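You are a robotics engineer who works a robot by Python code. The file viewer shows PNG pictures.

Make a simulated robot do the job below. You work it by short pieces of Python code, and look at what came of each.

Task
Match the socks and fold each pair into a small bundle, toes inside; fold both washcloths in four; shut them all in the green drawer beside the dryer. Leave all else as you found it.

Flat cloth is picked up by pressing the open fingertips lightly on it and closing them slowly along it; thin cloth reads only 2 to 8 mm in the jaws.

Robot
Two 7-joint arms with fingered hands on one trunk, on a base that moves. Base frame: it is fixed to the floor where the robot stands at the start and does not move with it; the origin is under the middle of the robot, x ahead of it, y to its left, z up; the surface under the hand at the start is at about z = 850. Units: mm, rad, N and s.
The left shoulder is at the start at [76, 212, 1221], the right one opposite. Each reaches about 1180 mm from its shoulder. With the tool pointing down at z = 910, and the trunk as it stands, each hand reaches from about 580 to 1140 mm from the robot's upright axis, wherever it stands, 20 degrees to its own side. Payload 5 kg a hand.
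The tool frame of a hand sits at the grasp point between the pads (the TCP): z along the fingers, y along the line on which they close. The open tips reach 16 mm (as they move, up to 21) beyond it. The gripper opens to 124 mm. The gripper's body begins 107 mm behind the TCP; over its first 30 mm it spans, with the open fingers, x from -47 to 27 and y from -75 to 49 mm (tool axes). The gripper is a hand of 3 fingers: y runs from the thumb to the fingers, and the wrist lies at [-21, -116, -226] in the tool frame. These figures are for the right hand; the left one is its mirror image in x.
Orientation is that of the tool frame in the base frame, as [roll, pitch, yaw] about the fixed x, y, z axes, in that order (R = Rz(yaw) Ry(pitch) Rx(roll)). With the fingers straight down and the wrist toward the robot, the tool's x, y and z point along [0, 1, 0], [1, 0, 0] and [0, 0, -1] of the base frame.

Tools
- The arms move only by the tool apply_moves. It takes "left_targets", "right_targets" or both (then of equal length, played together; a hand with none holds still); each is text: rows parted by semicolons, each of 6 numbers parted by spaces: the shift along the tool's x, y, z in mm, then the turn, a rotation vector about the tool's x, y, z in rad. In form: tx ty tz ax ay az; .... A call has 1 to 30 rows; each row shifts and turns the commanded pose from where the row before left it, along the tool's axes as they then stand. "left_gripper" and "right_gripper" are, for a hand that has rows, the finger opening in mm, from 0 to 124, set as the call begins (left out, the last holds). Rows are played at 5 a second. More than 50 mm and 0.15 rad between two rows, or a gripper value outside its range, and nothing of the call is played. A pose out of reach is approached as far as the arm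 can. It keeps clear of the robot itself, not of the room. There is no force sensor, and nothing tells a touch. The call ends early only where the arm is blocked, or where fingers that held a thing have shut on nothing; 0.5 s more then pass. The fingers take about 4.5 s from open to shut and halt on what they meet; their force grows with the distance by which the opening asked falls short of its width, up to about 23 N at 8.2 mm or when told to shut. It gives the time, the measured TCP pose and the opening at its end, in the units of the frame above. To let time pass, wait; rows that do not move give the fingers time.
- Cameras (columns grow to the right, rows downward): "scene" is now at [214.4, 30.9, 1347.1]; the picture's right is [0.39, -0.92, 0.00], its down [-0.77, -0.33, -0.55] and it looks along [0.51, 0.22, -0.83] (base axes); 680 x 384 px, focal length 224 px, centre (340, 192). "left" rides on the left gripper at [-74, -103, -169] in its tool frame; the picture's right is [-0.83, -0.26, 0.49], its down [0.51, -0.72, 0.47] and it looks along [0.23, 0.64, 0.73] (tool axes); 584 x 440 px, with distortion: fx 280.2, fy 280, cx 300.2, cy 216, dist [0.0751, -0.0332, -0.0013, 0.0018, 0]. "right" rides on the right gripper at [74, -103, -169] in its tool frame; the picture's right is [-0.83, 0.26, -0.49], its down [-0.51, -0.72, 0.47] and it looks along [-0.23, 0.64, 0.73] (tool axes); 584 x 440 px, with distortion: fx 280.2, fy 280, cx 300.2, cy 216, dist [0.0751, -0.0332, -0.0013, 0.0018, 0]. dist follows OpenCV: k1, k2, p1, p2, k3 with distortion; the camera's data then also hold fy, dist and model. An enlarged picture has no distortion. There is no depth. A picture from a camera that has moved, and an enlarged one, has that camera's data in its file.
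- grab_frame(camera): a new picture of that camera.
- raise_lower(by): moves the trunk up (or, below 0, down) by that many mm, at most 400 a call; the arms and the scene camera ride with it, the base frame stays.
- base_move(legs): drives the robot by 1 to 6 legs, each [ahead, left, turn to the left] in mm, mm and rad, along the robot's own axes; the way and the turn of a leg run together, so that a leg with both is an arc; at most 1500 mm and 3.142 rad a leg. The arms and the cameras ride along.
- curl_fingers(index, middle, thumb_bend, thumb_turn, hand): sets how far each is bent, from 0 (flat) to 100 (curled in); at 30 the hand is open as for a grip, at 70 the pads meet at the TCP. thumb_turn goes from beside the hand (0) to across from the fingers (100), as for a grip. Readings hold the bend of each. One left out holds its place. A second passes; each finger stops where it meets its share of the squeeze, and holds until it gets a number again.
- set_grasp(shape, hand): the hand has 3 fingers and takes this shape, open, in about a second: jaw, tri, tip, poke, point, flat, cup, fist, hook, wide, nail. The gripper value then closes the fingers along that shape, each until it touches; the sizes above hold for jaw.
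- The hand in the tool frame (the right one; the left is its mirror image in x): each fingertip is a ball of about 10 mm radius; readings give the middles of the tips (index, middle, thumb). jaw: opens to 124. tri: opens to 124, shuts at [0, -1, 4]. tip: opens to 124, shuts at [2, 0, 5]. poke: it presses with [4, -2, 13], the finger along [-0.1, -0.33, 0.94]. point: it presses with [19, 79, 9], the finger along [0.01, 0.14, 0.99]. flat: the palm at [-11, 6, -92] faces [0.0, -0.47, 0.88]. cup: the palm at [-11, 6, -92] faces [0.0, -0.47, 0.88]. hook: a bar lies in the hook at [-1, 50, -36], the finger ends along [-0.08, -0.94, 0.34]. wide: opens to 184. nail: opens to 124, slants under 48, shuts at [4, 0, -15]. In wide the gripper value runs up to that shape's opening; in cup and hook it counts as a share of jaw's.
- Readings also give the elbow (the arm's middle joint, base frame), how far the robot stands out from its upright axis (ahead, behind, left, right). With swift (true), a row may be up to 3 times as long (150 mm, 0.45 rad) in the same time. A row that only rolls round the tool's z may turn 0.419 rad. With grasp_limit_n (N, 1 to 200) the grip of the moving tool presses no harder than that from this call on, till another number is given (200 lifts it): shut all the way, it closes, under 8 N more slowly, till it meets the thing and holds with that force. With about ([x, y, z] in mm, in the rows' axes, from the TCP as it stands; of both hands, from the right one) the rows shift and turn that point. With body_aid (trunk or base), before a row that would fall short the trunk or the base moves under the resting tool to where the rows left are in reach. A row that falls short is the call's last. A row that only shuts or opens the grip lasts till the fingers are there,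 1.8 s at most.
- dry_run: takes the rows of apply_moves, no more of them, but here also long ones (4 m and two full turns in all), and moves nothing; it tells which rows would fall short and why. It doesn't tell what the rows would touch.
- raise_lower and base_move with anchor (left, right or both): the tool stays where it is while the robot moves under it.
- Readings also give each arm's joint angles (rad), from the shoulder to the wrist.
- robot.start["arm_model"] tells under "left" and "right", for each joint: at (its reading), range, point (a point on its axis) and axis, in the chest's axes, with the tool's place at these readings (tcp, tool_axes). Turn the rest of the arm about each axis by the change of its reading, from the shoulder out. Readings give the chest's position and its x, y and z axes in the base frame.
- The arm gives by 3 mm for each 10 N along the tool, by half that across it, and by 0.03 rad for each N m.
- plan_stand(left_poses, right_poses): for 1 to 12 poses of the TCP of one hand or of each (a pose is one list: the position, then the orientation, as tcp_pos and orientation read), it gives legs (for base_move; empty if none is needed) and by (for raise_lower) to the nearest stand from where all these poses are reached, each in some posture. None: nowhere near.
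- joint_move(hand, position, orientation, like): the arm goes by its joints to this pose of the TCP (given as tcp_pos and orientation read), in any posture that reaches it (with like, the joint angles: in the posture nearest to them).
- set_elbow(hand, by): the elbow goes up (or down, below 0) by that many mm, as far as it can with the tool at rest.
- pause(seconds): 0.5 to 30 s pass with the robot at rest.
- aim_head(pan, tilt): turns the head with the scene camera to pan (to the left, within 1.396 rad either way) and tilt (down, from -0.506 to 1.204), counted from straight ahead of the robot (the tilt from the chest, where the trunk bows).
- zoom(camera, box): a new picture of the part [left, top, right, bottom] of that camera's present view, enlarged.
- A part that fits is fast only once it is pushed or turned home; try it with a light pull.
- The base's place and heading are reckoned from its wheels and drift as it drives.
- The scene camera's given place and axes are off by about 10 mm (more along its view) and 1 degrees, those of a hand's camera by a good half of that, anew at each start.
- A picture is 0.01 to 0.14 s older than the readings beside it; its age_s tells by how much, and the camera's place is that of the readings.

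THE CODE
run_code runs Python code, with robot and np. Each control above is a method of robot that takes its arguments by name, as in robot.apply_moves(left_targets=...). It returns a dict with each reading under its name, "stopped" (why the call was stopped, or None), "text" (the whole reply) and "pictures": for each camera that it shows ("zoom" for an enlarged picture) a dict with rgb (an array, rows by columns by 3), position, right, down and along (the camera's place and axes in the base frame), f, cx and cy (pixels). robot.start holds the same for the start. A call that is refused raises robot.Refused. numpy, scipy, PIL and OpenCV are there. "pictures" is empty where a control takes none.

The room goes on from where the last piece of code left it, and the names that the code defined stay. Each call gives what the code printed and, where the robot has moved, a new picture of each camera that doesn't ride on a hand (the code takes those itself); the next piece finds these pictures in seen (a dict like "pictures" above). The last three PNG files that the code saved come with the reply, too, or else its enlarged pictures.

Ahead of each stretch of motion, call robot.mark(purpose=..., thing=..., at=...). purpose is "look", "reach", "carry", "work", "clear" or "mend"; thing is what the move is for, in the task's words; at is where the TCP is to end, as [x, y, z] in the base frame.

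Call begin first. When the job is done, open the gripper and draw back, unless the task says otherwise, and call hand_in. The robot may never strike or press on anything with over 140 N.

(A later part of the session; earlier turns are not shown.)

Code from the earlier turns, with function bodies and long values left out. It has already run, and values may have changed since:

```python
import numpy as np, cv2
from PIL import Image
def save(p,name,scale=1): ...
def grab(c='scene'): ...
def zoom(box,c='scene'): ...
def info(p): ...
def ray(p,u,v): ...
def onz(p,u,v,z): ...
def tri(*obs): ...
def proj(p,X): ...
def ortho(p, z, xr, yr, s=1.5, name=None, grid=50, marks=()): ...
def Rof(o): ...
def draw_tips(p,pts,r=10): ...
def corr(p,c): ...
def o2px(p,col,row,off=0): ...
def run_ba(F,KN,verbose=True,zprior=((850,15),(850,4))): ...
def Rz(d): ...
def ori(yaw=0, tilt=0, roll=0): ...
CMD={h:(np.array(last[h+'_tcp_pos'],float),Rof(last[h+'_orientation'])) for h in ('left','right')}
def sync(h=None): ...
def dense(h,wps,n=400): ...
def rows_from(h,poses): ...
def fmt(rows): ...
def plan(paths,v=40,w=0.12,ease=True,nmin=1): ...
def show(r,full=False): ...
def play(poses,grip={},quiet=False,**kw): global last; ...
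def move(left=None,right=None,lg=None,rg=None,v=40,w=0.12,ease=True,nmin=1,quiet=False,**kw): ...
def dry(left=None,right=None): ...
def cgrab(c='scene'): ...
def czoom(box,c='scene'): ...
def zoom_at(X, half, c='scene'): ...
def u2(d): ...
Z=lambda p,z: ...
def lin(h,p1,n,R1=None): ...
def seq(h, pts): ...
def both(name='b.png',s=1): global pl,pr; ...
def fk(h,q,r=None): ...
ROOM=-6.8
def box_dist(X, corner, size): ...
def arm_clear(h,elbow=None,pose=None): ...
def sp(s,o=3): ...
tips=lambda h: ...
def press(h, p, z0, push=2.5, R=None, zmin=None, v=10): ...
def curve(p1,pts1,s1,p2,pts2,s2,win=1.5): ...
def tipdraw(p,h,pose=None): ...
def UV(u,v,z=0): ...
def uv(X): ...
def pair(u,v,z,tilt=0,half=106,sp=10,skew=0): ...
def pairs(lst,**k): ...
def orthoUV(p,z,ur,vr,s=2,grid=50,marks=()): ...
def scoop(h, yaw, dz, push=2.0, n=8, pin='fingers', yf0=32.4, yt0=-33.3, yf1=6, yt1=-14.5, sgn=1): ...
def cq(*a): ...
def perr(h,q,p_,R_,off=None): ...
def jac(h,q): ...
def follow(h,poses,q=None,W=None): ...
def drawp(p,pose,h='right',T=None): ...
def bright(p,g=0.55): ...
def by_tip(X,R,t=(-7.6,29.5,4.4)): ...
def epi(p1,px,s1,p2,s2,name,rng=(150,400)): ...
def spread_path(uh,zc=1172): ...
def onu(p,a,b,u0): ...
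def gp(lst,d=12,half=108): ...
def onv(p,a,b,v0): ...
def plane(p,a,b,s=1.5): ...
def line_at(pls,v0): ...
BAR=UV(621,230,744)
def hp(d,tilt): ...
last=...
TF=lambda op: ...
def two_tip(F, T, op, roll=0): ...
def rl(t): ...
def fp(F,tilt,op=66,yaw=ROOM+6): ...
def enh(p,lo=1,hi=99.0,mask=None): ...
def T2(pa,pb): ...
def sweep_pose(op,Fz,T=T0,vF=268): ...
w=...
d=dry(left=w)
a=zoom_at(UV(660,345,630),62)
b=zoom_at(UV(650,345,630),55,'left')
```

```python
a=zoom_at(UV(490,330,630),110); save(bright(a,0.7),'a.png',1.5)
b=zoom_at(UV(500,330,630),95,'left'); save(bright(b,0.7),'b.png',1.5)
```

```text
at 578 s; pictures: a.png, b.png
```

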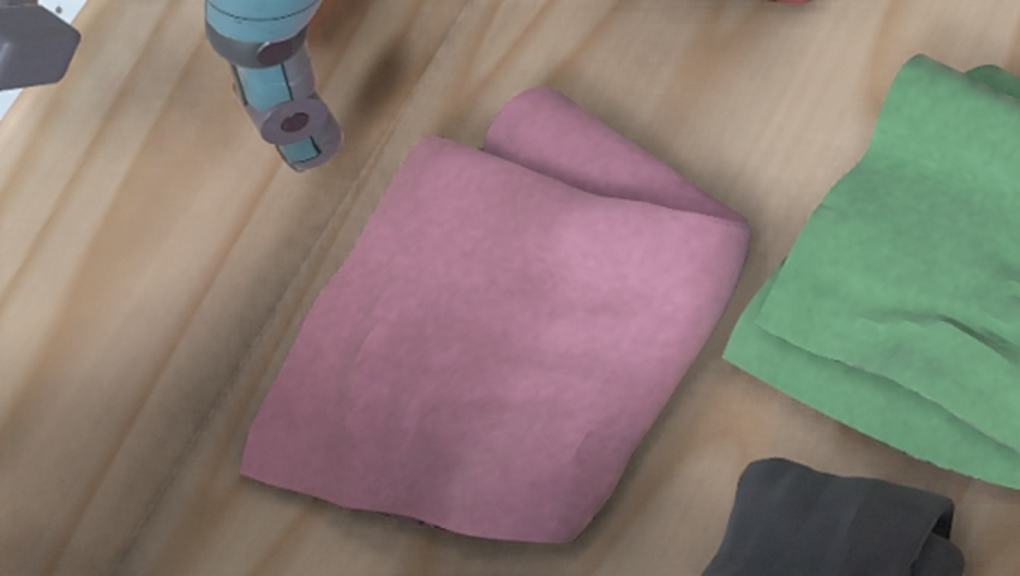

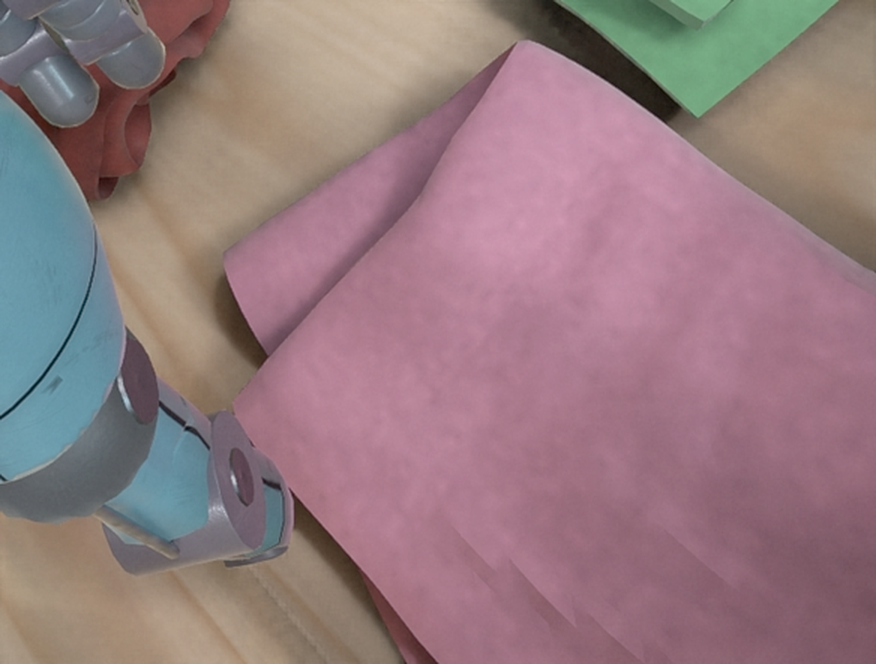

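```python
print(uv(b['position']))
for n,pa,pb in [('lower far-left',(535,88),(224,257)),('upper far-left',(425,138),(234,405)),('hinge far',(745,224),(522,42)),('green corner',(724,356),(698,116)),('thumb',(312,138),(258,515))]:
    print(n,T2(pa,pb))
for z in (620,630,640,650):
    print(z,'near-left top',uv(onz(a,241/1.5,472/1.5,z)).round(0),'near-right',uv(onz(a,572/1.5,541/1.5,z)).round(0),'lower left edge',uv(onz(b,365/1.5,580/1.5,z)).round(0),uv(onz(b,408/1.5,660/1.5,z)).round(0))
```

```text
[446.7 323.4 883.4]
lower far-left (array([562., 354., 650.]), [3.6, 3.6])
upper far-left (array([529., 380., 656.]), [3.0, 3.0])
hinge far (array([533., 250., 646.]), [3.7, 3.7])
green corner (array([487., 240., 631.]), [2.8, 2.8])
thumb (array([493., 374., 720.]), [5.2, 5.2])
620 near-left top [401. 397. 620.] near-right [412. 264. 620.] lower left edge [480. 395. 620.] [462. 400. 620.]
630 near-left top [399. 390. 630.] near-right [410. 259. 630.] lower left edge [479. 392. 630.] [461. 397. 630.]
640 near-left top [397. 382. 640.] near-right [408. 253. 640.] lower left edge [478. 389. 640.] [461. 394. 640.]
650 near-left top [396. 375. 650.] near-right [406. 248. 650.] lower left edge [477. 387. 650.] [460. 392. 650.]
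at 578 s; pictures: none, as the robot has not moved
```

```python
FP=UV(584,338,624); yawP=np.radians(-24)
def sq(op,Tz):
    d=op+20.6; h=np.sqrt(d*d-(Tz-624)**2)
    return two_tip(FP,UV(584-h*np.cos(yawP),338-h*np.sin(yawP),Tz),op)
P0,R0s=sq(66,641)
w=[(Z(P0,668),R0s),(P0,R0s)]
d=dry(left=w+[sq(48,641),sq(30,641)])
if 'every row is in reach' in d['text']:
    robot.mark(purpose="reach",thing="pink washcloth",at=[float(x) for x in P0])
    r=move(left=w[:1],lg=66,v=12,nmin=6,quiet=True,grasp_limit_n=200)
    r=move(left=w[1:],v=10)
    print([uv(t).round(0) for t in tips('left')])
    a=zoom_at(UV(530,340,640),110); save(bright(a,0.7),'a.png',1.5)
    b=zoom_at(UV(535,335,630),80,'left'); save(bright(b,0.7),'b.png',1.5)
```

```text
every row is in reach
left fingertips at the last pose, as now bent (base frame): [[642.0, 241.0, 611.0], [656.0, 261.0, 611.0], [550.0, 305.0, 653.0]]
t=580.6 stopped=None
 l: [583.5, 285.0, 636.5] err [0.1, -1.5, -0.4] [-0.004, -0.006, -0.004] open 65.0 tips [[-8.7, 41.6, 4.6], [15.2, 42.6, 5.2], [0.2, -43.0, 2.9]] elb [189.0, 392.9, 1151.2]
 r: [635.1, -760.3, 1080.5] err [0.7, 0.2, 0.5] [-0.0, -0.001, -0.004] open 27.2 tips [[9.4, 22.6, 5.3], [-14.6, 22.9, 3.9], [0.1, -24.1, 4.0]] elb [83.0, -886.2, 1120.0]
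  ! left joints allow a turn about the tool's z of: [2.618, 0.0]
[array([579., 328., 624.]), array([589., 350., 623.]), array([507., 370., 642.])]
at 581 s; pictures: scene, a.png, b.png
```

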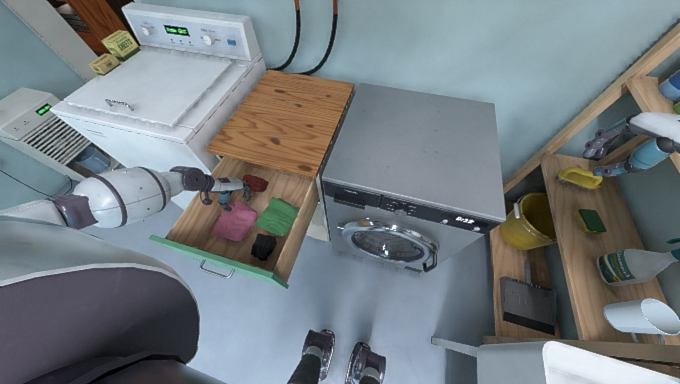

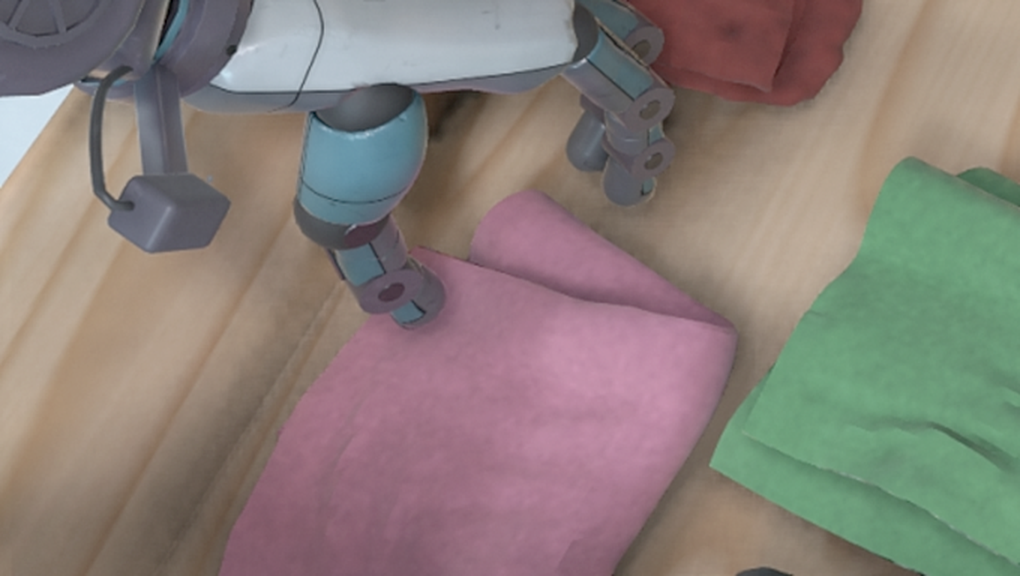

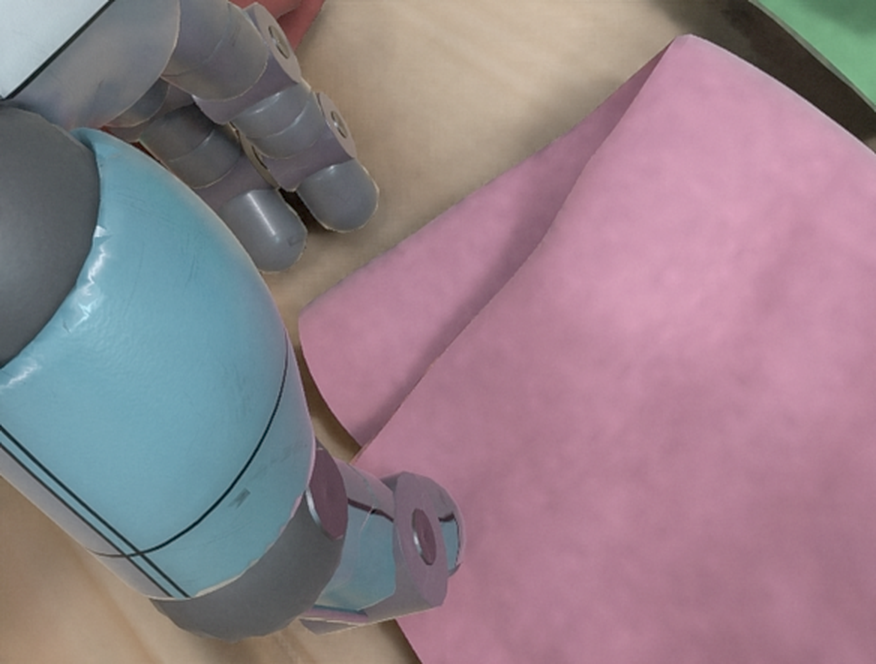

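```python
def sq2(op,Tz,Fu=584,Fv=338,Fz=624):
    d=op+20.6; h=np.sqrt(d*d-(Tz-Fz)**2)
    return two_tip(UV(Fu,Fv,Fz),UV(Fu-h*np.cos(yawP),Fv-h*np.sin(yawP),Tz),op)
ops=[64,59,53,47,42,37,33,31,30]; Fu=[582,579,577,576,576,576,576,576,576]; Tz=[641,641,641,642,642,643,643,644,644]
ps_=[sq2(o,z,f,338+(584-f)*0.44,625) for o,z,f in zip(ops,Tz,Fu)]
d=dry(left=[ps_[4],ps_[-1]])
if 'every row is in reach' in d['text']:
    robot.mark(purpose="work",thing="pink washcloth",at=[float(x) for x in ps_[-1][0]])
    r=play({'left':ps_},{'left':33})
    print([uv(t).round(0) for t in tips('left')])
    a=zoom_at(UV(500,335,640),125); save(bright(a,0.7),'a.png',1.5)
    b=zoom_at(UV(535,335,630),80,'left'); save(bright(b,0.7),'b.png',1.5)
```

```text
every row is in reach
left fingertips at the last pose, as now bent (base frame): [[621.0, 253.0, 618.0], [634.0, 274.0, 617.0], [557.0, 301.0, 652.0]]
t=583.0 stopped=None
 l: [593.1, 279.8, 637.4] err [0.2, -1.0, -1.3] [-0.004, -0.008, -0.001] open 22.2 tips [[-7.6, 18.3, 4.7], [16.2, 20.9, 5.1], [0.0, -24.3, 3.4]] elb [218.0, 377.1, 1130.1]
 r: [635.2, -760.2, 1080.6] err [0.8, 0.3, 0.6] [-0.0, -0.001, -0.004] open 27.2 tips [[9.4, 22.6, 5.3], [-14.6, 22.9, 3.9], [0.1, -24.1, 4.0]] elb [83.0, -886.2, 1120.0]
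  ! left joints allow a turn about the tool's z of: [2.618, -2.443]
[array([567., 335., 626.]), array([578., 356., 625.]), array([534., 358., 643.])]
at 583 s; pictures: scene, a.png, b.png
```

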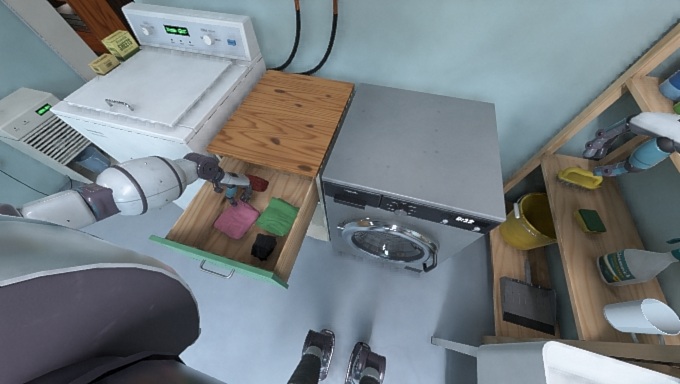

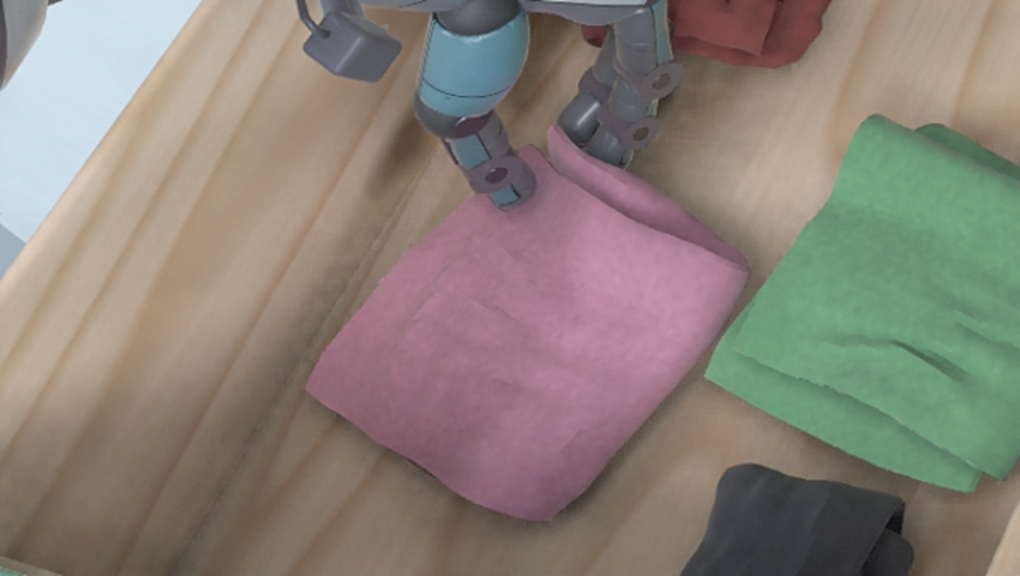

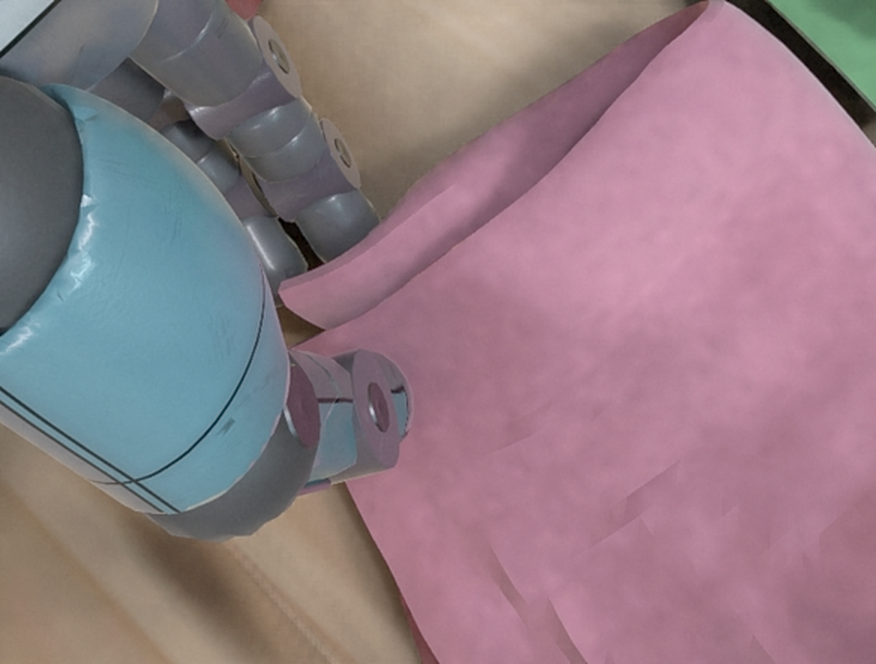

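```python
P,R=CMD['left']
w=[(P+UV(2,-1,9),ori(ROOM-24,-27)),(P+UV(12,-5,18),ori(ROOM-24,-24)),(P+UV(10,-5,45),ori(ROOM-24,-12)),(UV(535,335,745),ori(ROOM-20,2)),(UV(500,300,850),ori(ROOM-14,18))]
for p,R_ in w: print(uv(p),'back',[uv(p+R_@np.array([0,y,z])).round(0) for y,z in ((62,-50),(59,-100),(33,-130),(1,-152),(-66,-260))])
d=dry(left=w)
```

```text
[557.5 348.  647.7] back [array([629., 316., 664.]), array([647., 308., 710.]), array([638., 312., 748.]), array([621., 320., 783.]), array([612., 324., 909.])]
[567.5 344.  656.7] back [array([638., 313., 677.]), array([654., 306., 724.]), array([643., 310., 762.]), array([625., 318., 795.]), array([609., 326., 921.])]
[565.5 344.  683.7] back [array([630., 315., 720.]), array([637., 312., 769.]), array([620., 320., 804.]), array([595., 331., 832.]), array([556., 348., 952.])]
[535. 335. 745.] back [array([592., 314., 797.]), array([587., 316., 847.]), array([562., 325., 876.]), array([531., 336., 897.]), array([ 464.,  361., 1002.])]
[500. 300. 850.] back [array([542., 290., 917.]), array([524., 294., 963.]), array([492., 302., 984.]), array([455., 311., 995.]), array([ 361.,  335., 1077.])]
every row is in reach
left fingertips at the last pose, as now bent (base frame): [[548.0, 223.0, 851.0], [557.0, 245.0, 851.0], [513.0, 245.0, 839.0]]
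at 583 s; pictures: scene
```

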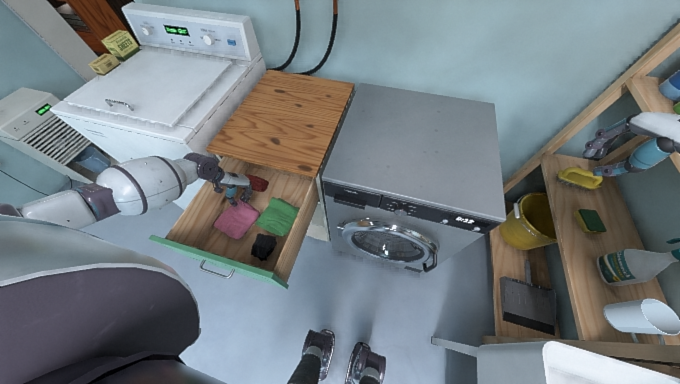

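```python
robot.mark(purpose="clear",thing="pink washcloth",at=[float(x) for x in w[2][0]])
r=move(left=w[:3],v=12,w=0.07)
print([uv(t).round(0) for t in tips('left')])
a=zoom_at(UV(500,335,640),125); save(bright(a,0.7),'a.png',1.5)
b=zoom_at(UV(520,330,630),90,'left'); save(bright(b,0.7),'b.png',1.5)
Image.fromarray(orthoUV(bright(a,0.65),632,(380,640),(200,440),s=3,grid=20)).save('o.png')
```

```text
t=585.0 stopped=None
 l: [602.9, 273.9, 683.1] err [0.6, -0.7, -0.6] [-0.002, 0.0, 0.0] open 32.8 tips [[-8.3, 25.7, 4.9], [15.9, 26.3, 4.5], [-0.4, -27.5, 2.1]] elb [197.2, 401.0, 1176.0]
 r: [635.3, -760.2, 1080.4] err [0.9, 0.3, 0.4] [-0.0, -0.001, -0.004] open 27.2 tips [[9.4, 22.6, 5.3], [-14.6, 22.9, 3.9], [0.1, -24.1, 4.0]] elb [83.0, -886.2, 1120.0]
  ! left joints allow a turn about the tool's z of: [2.793, -2.443]
[array([585., 326., 673.]), array([595., 348., 673.]), array([541., 354., 687.])]
at 585 s; pictures: scene, a.png, b.png, o.png
```

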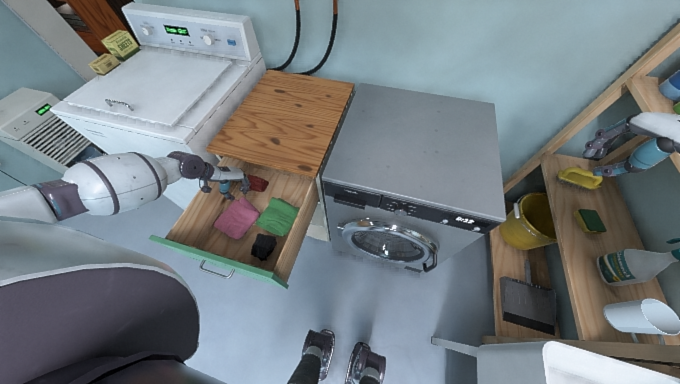

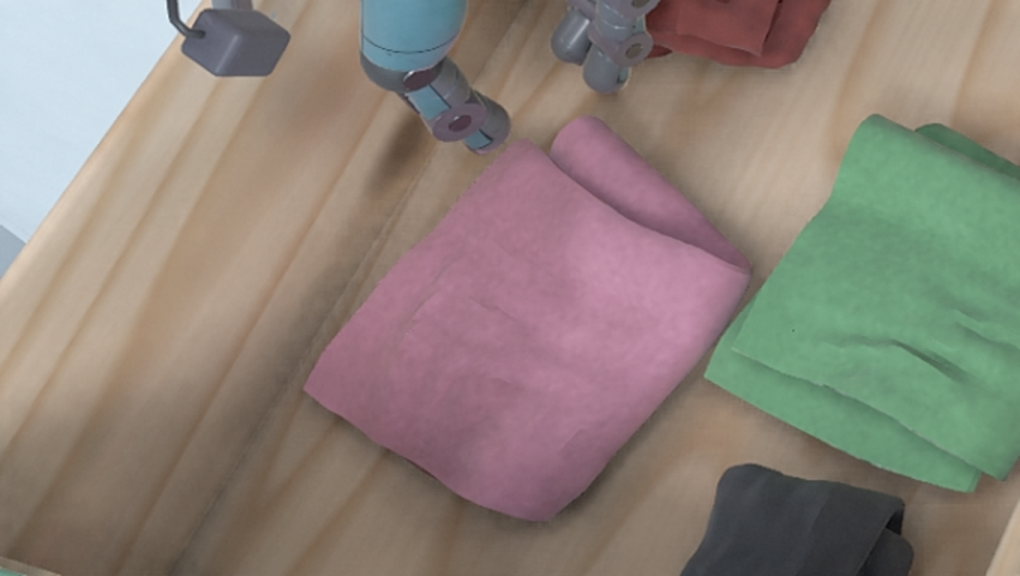

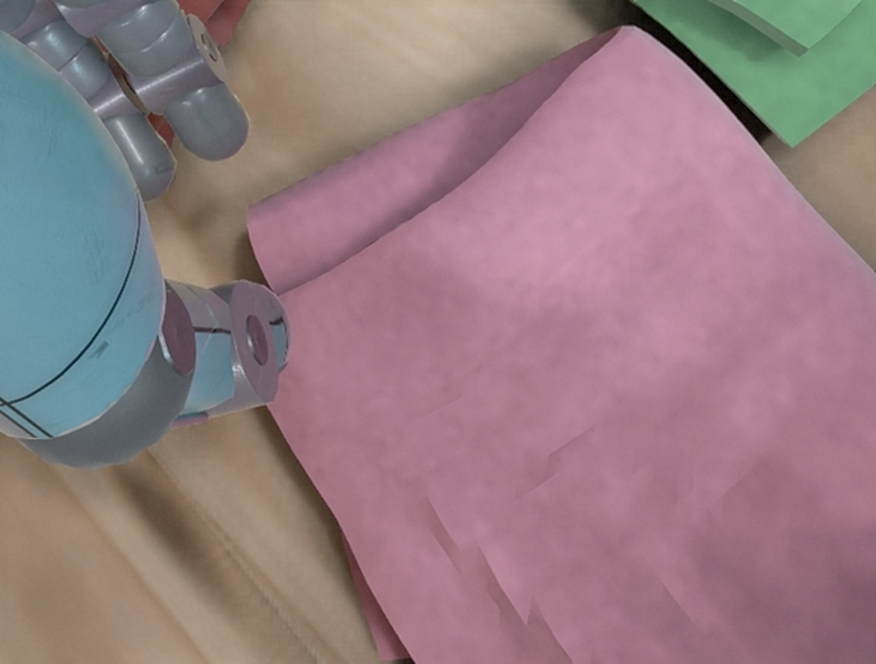

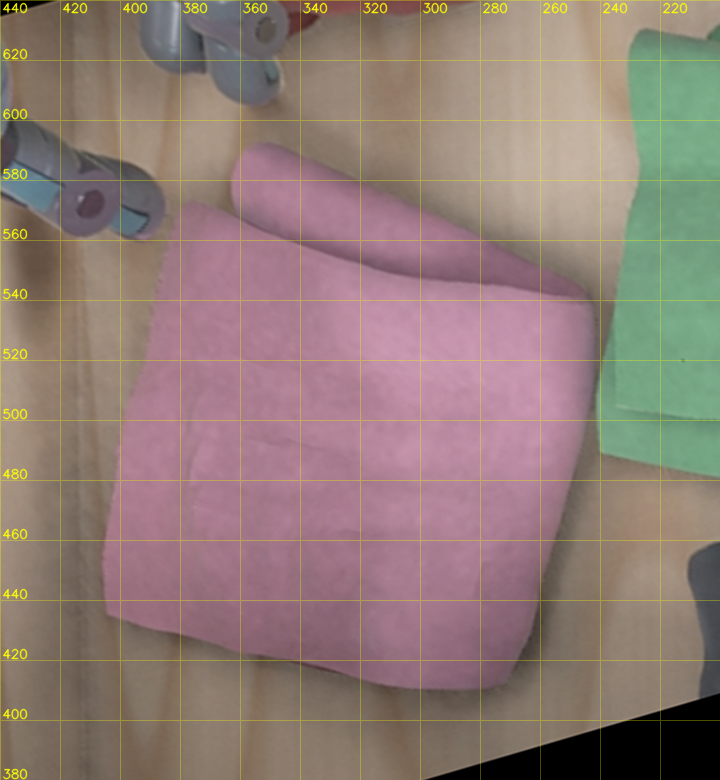

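```python
print('lower near-left',uv(onz(b,382/1.5,660/1.5,622)).round(0))
h=zoom_at(UV(275,229,755),110); save(bright(h,0.8),'h.png',1.5)
Image.fromarray(orthoUV(h,744,(220,340),(130,330),s=4,grid=10)).save('o.png')
print(uv(BAR)); 
for d_,t in ((356,57),(250,63),(150,68),(20,75),(0,76)): print(d_,uv(hp(d_,t)[0]))
```

```text
lower near-left [486. 402. 622.]
[621. 230. 744.]
356 [271.7 230.  738.6]
250 [378.1 230.  739.4]
150 [478.4 230.  740. ]
20 [608.7 230.  740.9]
0 [628.8 230.  741.1]
at 585 s; pictures: h.png, o.png
```

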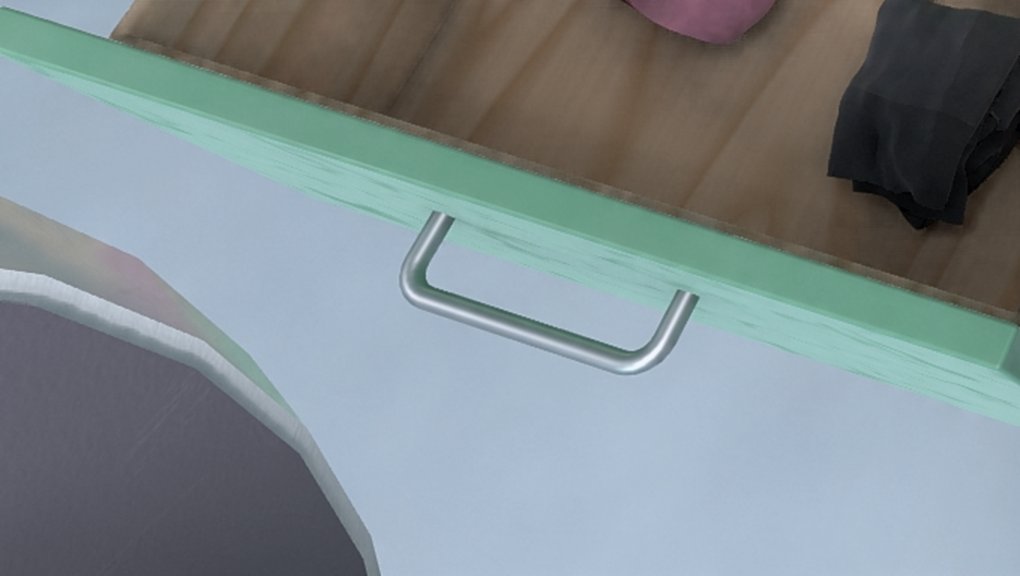

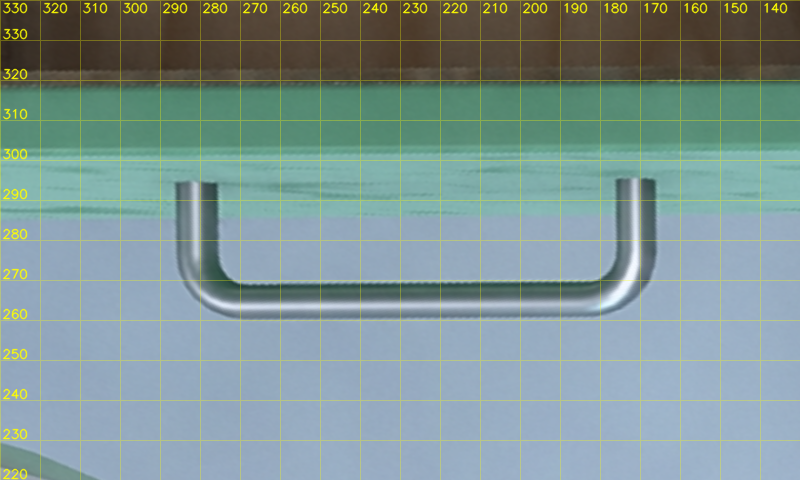

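```python
def hp2(d,tilt,k=3):
    R=ori(ROOM,tilt); return (BAR+UV(-d,-2.5*d/356,-1-1.5*d/356)+R[:,2]*k,R)
pH,RH=hp2(356,57)
w=[(UV(535,335,745),ori(ROOM-20,2)),(UV(495,295,850),ori(ROOM-12,18)),(UV(400,240,892),ori(ROOM-2,36)),(UV(245,230,858),ori(ROOM,50)),(pH-42*RH[:,2],RH)]
cl=[(pH,RH),hp2(250,63),hp2(150,68),hp2(20,75),hp2(-2,76)]
d=dry(left=w+cl)
if 'every row is in reach' in d['text']:
    robot.mark(purpose="reach",thing="green drawer's handle",at=[float(x) for x in pH])
    r=move(left=w,lg=27,v=40,w=0.11)
    print([uv(t).round(0) for t in tips('left')])
    a=zoom_at(UV(520,240,640),210); save(bright(a,0.65),'a.png',1.5)
    b=cgrab('left'); save(bright(b,0.8),'b.png',1.5)
    h=zoom_at(UV(265,229,755),100); save(bright(h,0.8),'h.png',1.2)
```

```text
every row is in reach
left fingertips at the last pose, as now bent (base frame): [[659.0, 144.0, 766.0], [662.0, 168.0, 766.0], [646.0, 153.0, 715.0]]
t=588.9 stopped=None
 l: [257.4, 197.0, 761.8] err [-0.2, -1.4, -0.9] [0.002, -0.006, -0.004] open 26.2 tips [[-8.1, 23.7, 5.2], [15.6, 22.8, 4.9], [0.4, -23.9, 4.2]] elb [102.0, 412.9, 1189.0]
 r: [635.3, -760.3, 1080.6] err [0.9, 0.2, 0.6] [-0.0, -0.001, -0.004] open 27.2 tips [[9.4, 22.6, 5.3], [-14.6, 22.9, 3.9], [0.1, -24.1, 4.0]] elb [83.0, -886.2, 1120.0]
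  ! left joints allow a turn about the tool's z of: [2.443, -3.491]
[array([250., 218., 779.]), array([249., 242., 778.]), array([223., 226., 740.])]
at 589 s; pictures: scene, a.png, b.png, h.png
```

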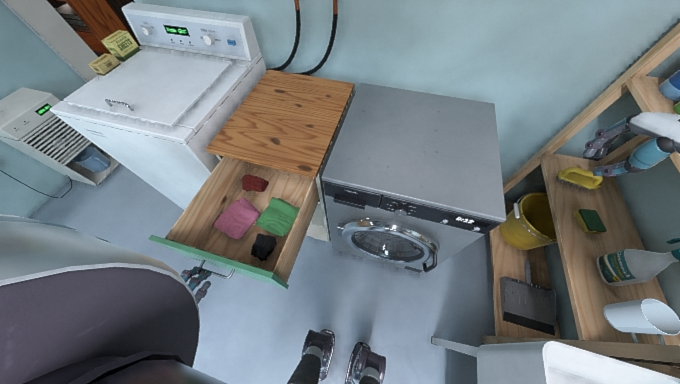

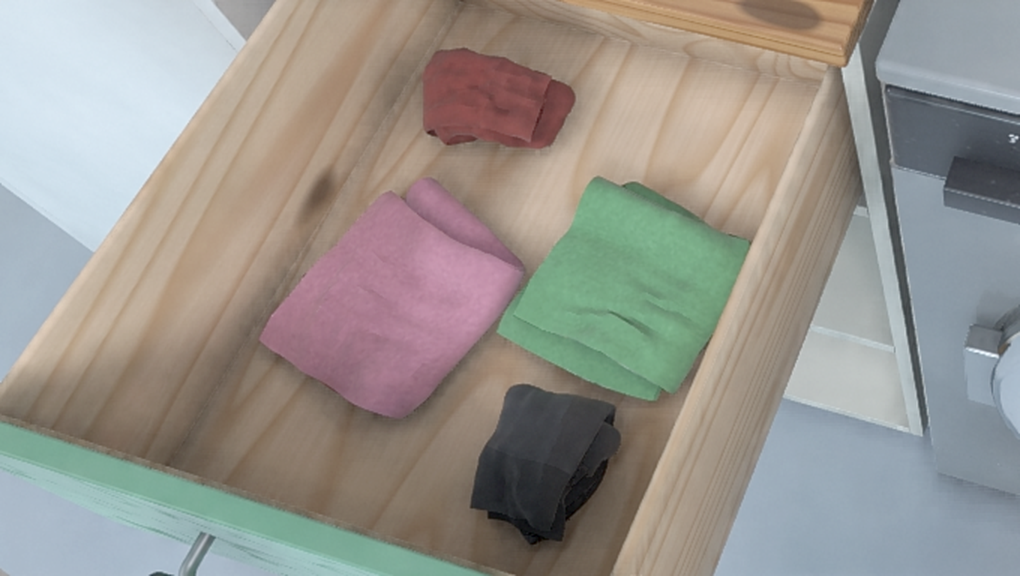

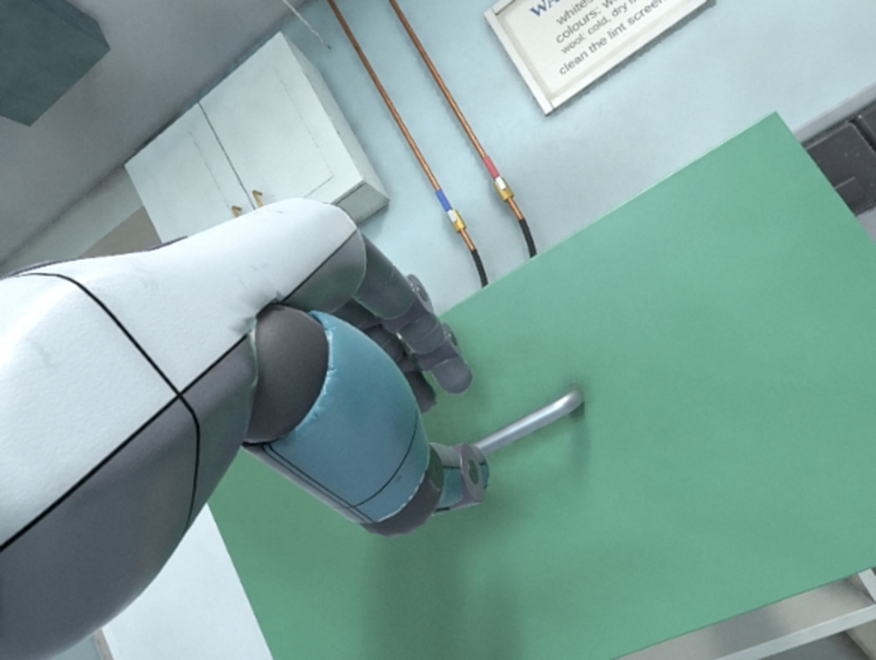

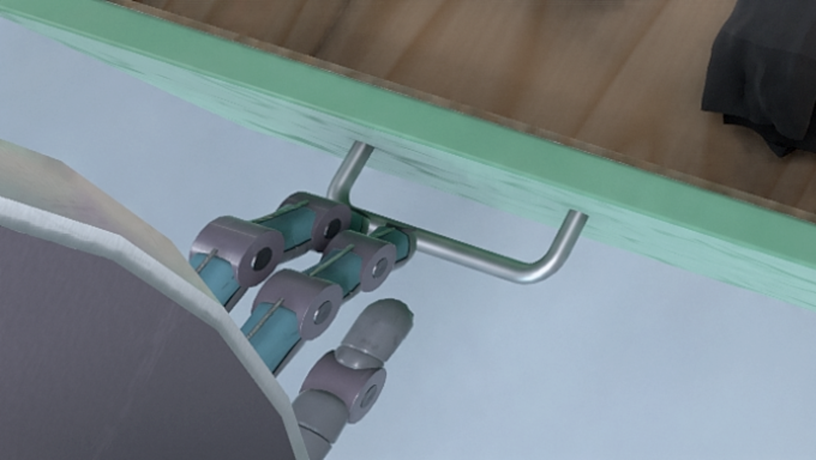

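```python
st=robot.start['pictures']; print(st.keys())
save(st['scene'],'s0.png',2)
ims=[st[k]['rgb'] for k in ('left','right') if k in st]
if ims: Image.fromarray(np.hstack(ims)).save('s1.png')
save(cgrab('scene'),'s2.png',2)
```

```text
dict_keys(['scene', 'right', 'left'])
at 589 s; pictures: s0.png, s1.png, s2.png
```

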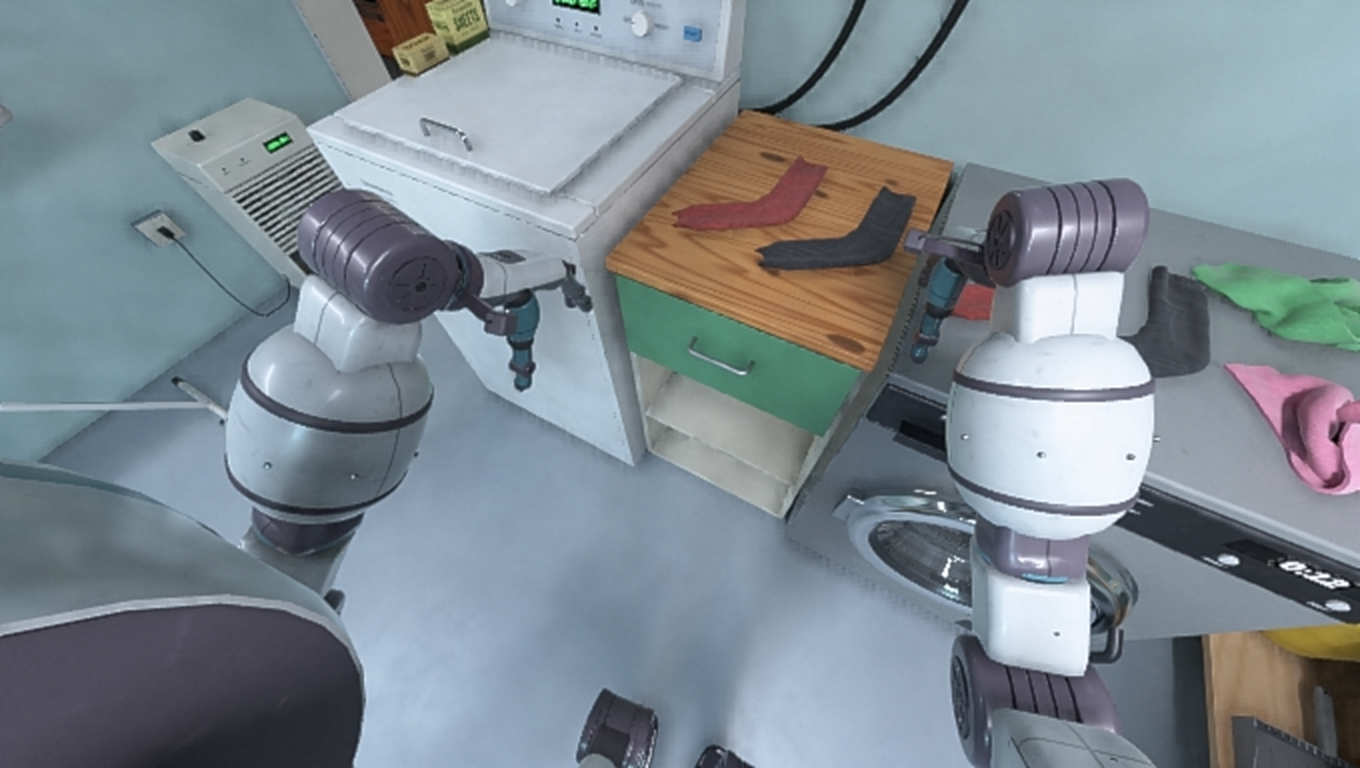

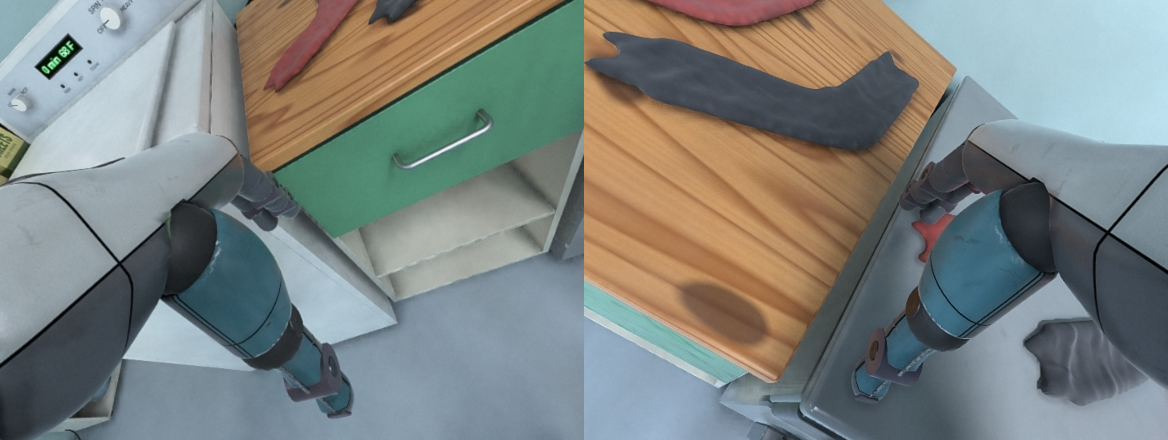

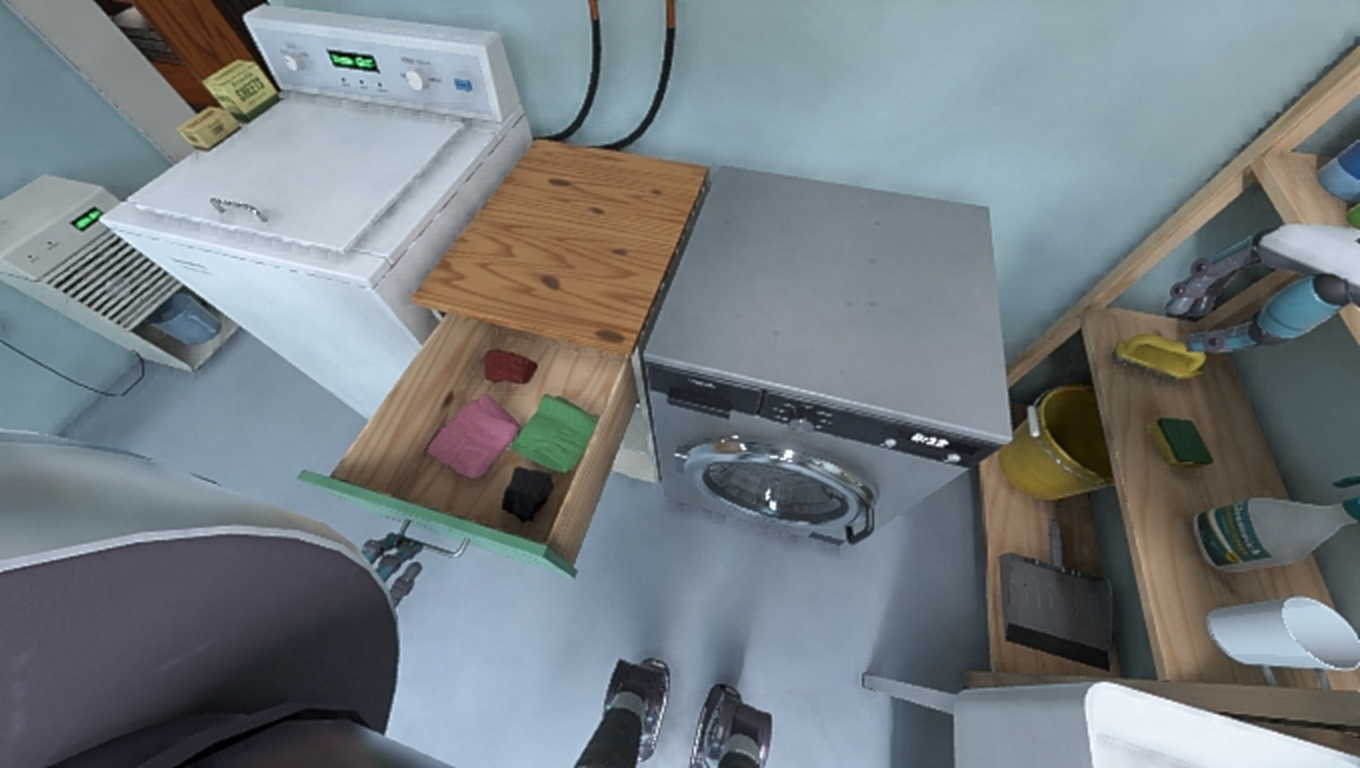

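```python
robot.mark(purpose="reach",thing="green drawer's handle",at=[float(x) for x in pH])
r=move(left=[(pH,RH)],v=14,quiet=True)
r=move(left=[(pH,RH)],lg=0,nmin=4,grasp_limit_n=20)
h=zoom_at(UV(265,229,755),100); save(bright(h,0.8),'h.png',1.2)
if last['left_opening']>4 and not r['stopped']:
    robot.mark(purpose="work",thing="green drawer",at=[float(x) for x in hp2(0,76)[0]])
    r=move(left=[hp2(250,63),hp2(150,68),hp2(25,75)],v=22)
    a=zoom_at(UV(630,230,780),230); save(bright(a,0.8),'a.png',1.5)
    b=cgrab('left'); save(bright(b,0.8),'b.png',1.5)
```

```text
t=592.4 stopped=None
 l: [294.1, 193.9, 737.6] err [1.5, -0.3, -2.3] [0.0, -0.005, -0.005] open 1.0 tips [[-9.6, 7.1, 4.0], [15.2, 6.6, 3.8], [-0.4, -11.7, 2.9]] elb [104.1, 407.0, 1171.9]
 r: [635.7, -759.9, 1080.6] err [1.3, 0.6, 0.6] [-0.0, -0.001, -0.004] open 27.2 tips [[9.4, 22.6, 5.3], [-14.6, 22.9, 3.9], [0.1, -24.1, 4.0]] elb [83.0, -886.2, 1120.0]
  ! left joints allow a turn about the tool's z of: [2.269, -3.491]
at 592 s; pictures: scene, h.png
```

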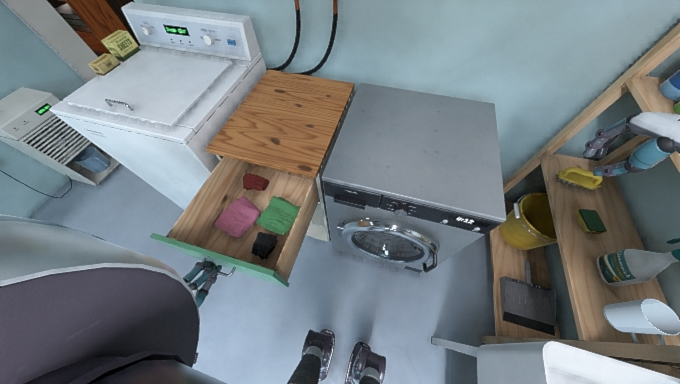

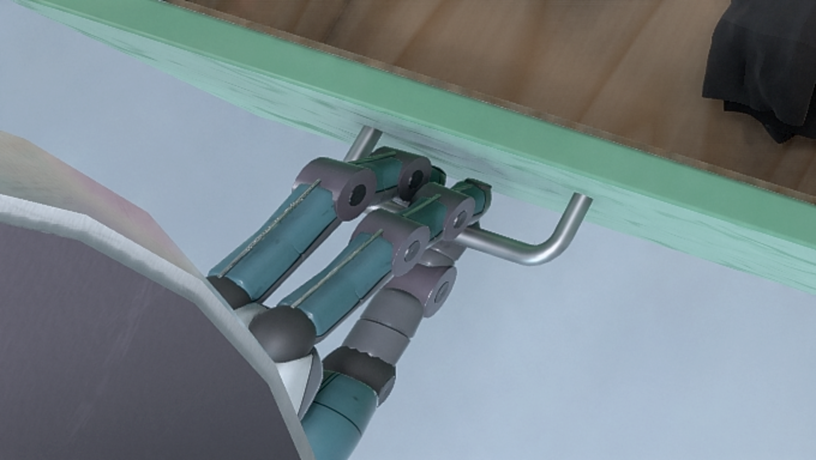

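```python
b=zoom_at(UV(275,215,744),60,'left'); save(bright(b,0.8),'b.png',1.3)
Image.fromarray(orthoUV(h,744,(220,340),(130,330),s=4,grid=10)).save('o.png')
print([uv(t).round(0) for t in tips('left')], uv(last['left_tcp_pos']))
```

```text
[array([276., 218., 741.]), array([276., 243., 741.]), array([265., 227., 726.])] [269.1 227.4 737.6]
at 592 s; pictures: b.png, o.png
```

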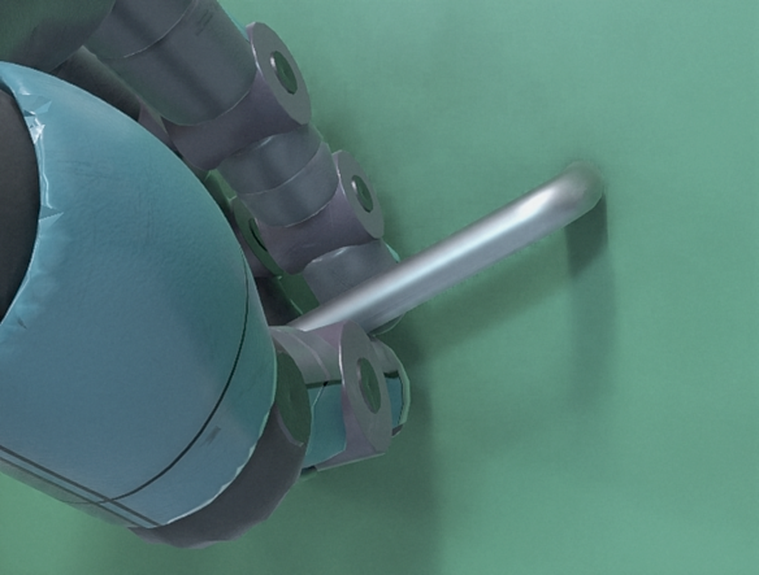

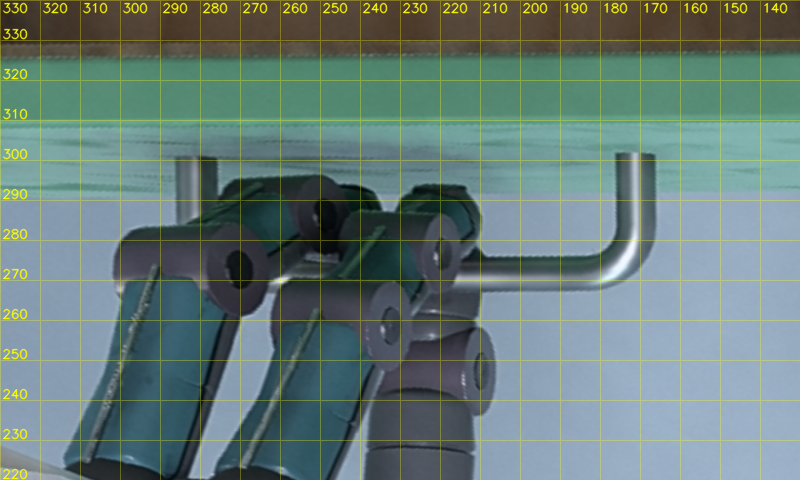

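```python
robot.mark(purpose="work",thing="green drawer",at=[float(x) for x in hp2(0,76)[0]])
r=move(left=[hp2(250,63),hp2(150,68),hp2(18,75)],v=22)
a=zoom_at(UV(640,230,780),230); save(bright(a,0.8),'a.png',1.5)
b=cgrab('left'); save(bright(b,0.8),'b.png',1.5)
print(uv(last['left_tcp_pos']))
e=zoom_at(UV(650,40,820),60); save(e,'e.png',1.3)
```

```text
t=596.5 stopped=None
 l: [629.7, 155.9, 738.0] err [0.8, -0.6, -4.1] [-0.004, 0.003, -0.005] open 0.0 tips [[-9.2, 2.0, 1.8], [15.9, 1.0, 1.5], [1.1, -11.1, 2.9]] elb [190.0, 339.0, 1059.0]
 r: [636.1, -759.5, 1080.4] err [1.7, 1.0, 0.4] [0.002, -0.003, -0.004] open 27.2 tips [[9.4, 22.6, 5.3], [-14.6, 22.9, 3.9], [0.1, -24.1, 4.0]] elb [83.0, -886.0, 1119.1]
  ! left joints allow a turn about the tool's z of: [2.269, -2.443]
[606.8 229.4 738. ]
at 597 s; pictures: scene, a.png, b.png, e.png
```

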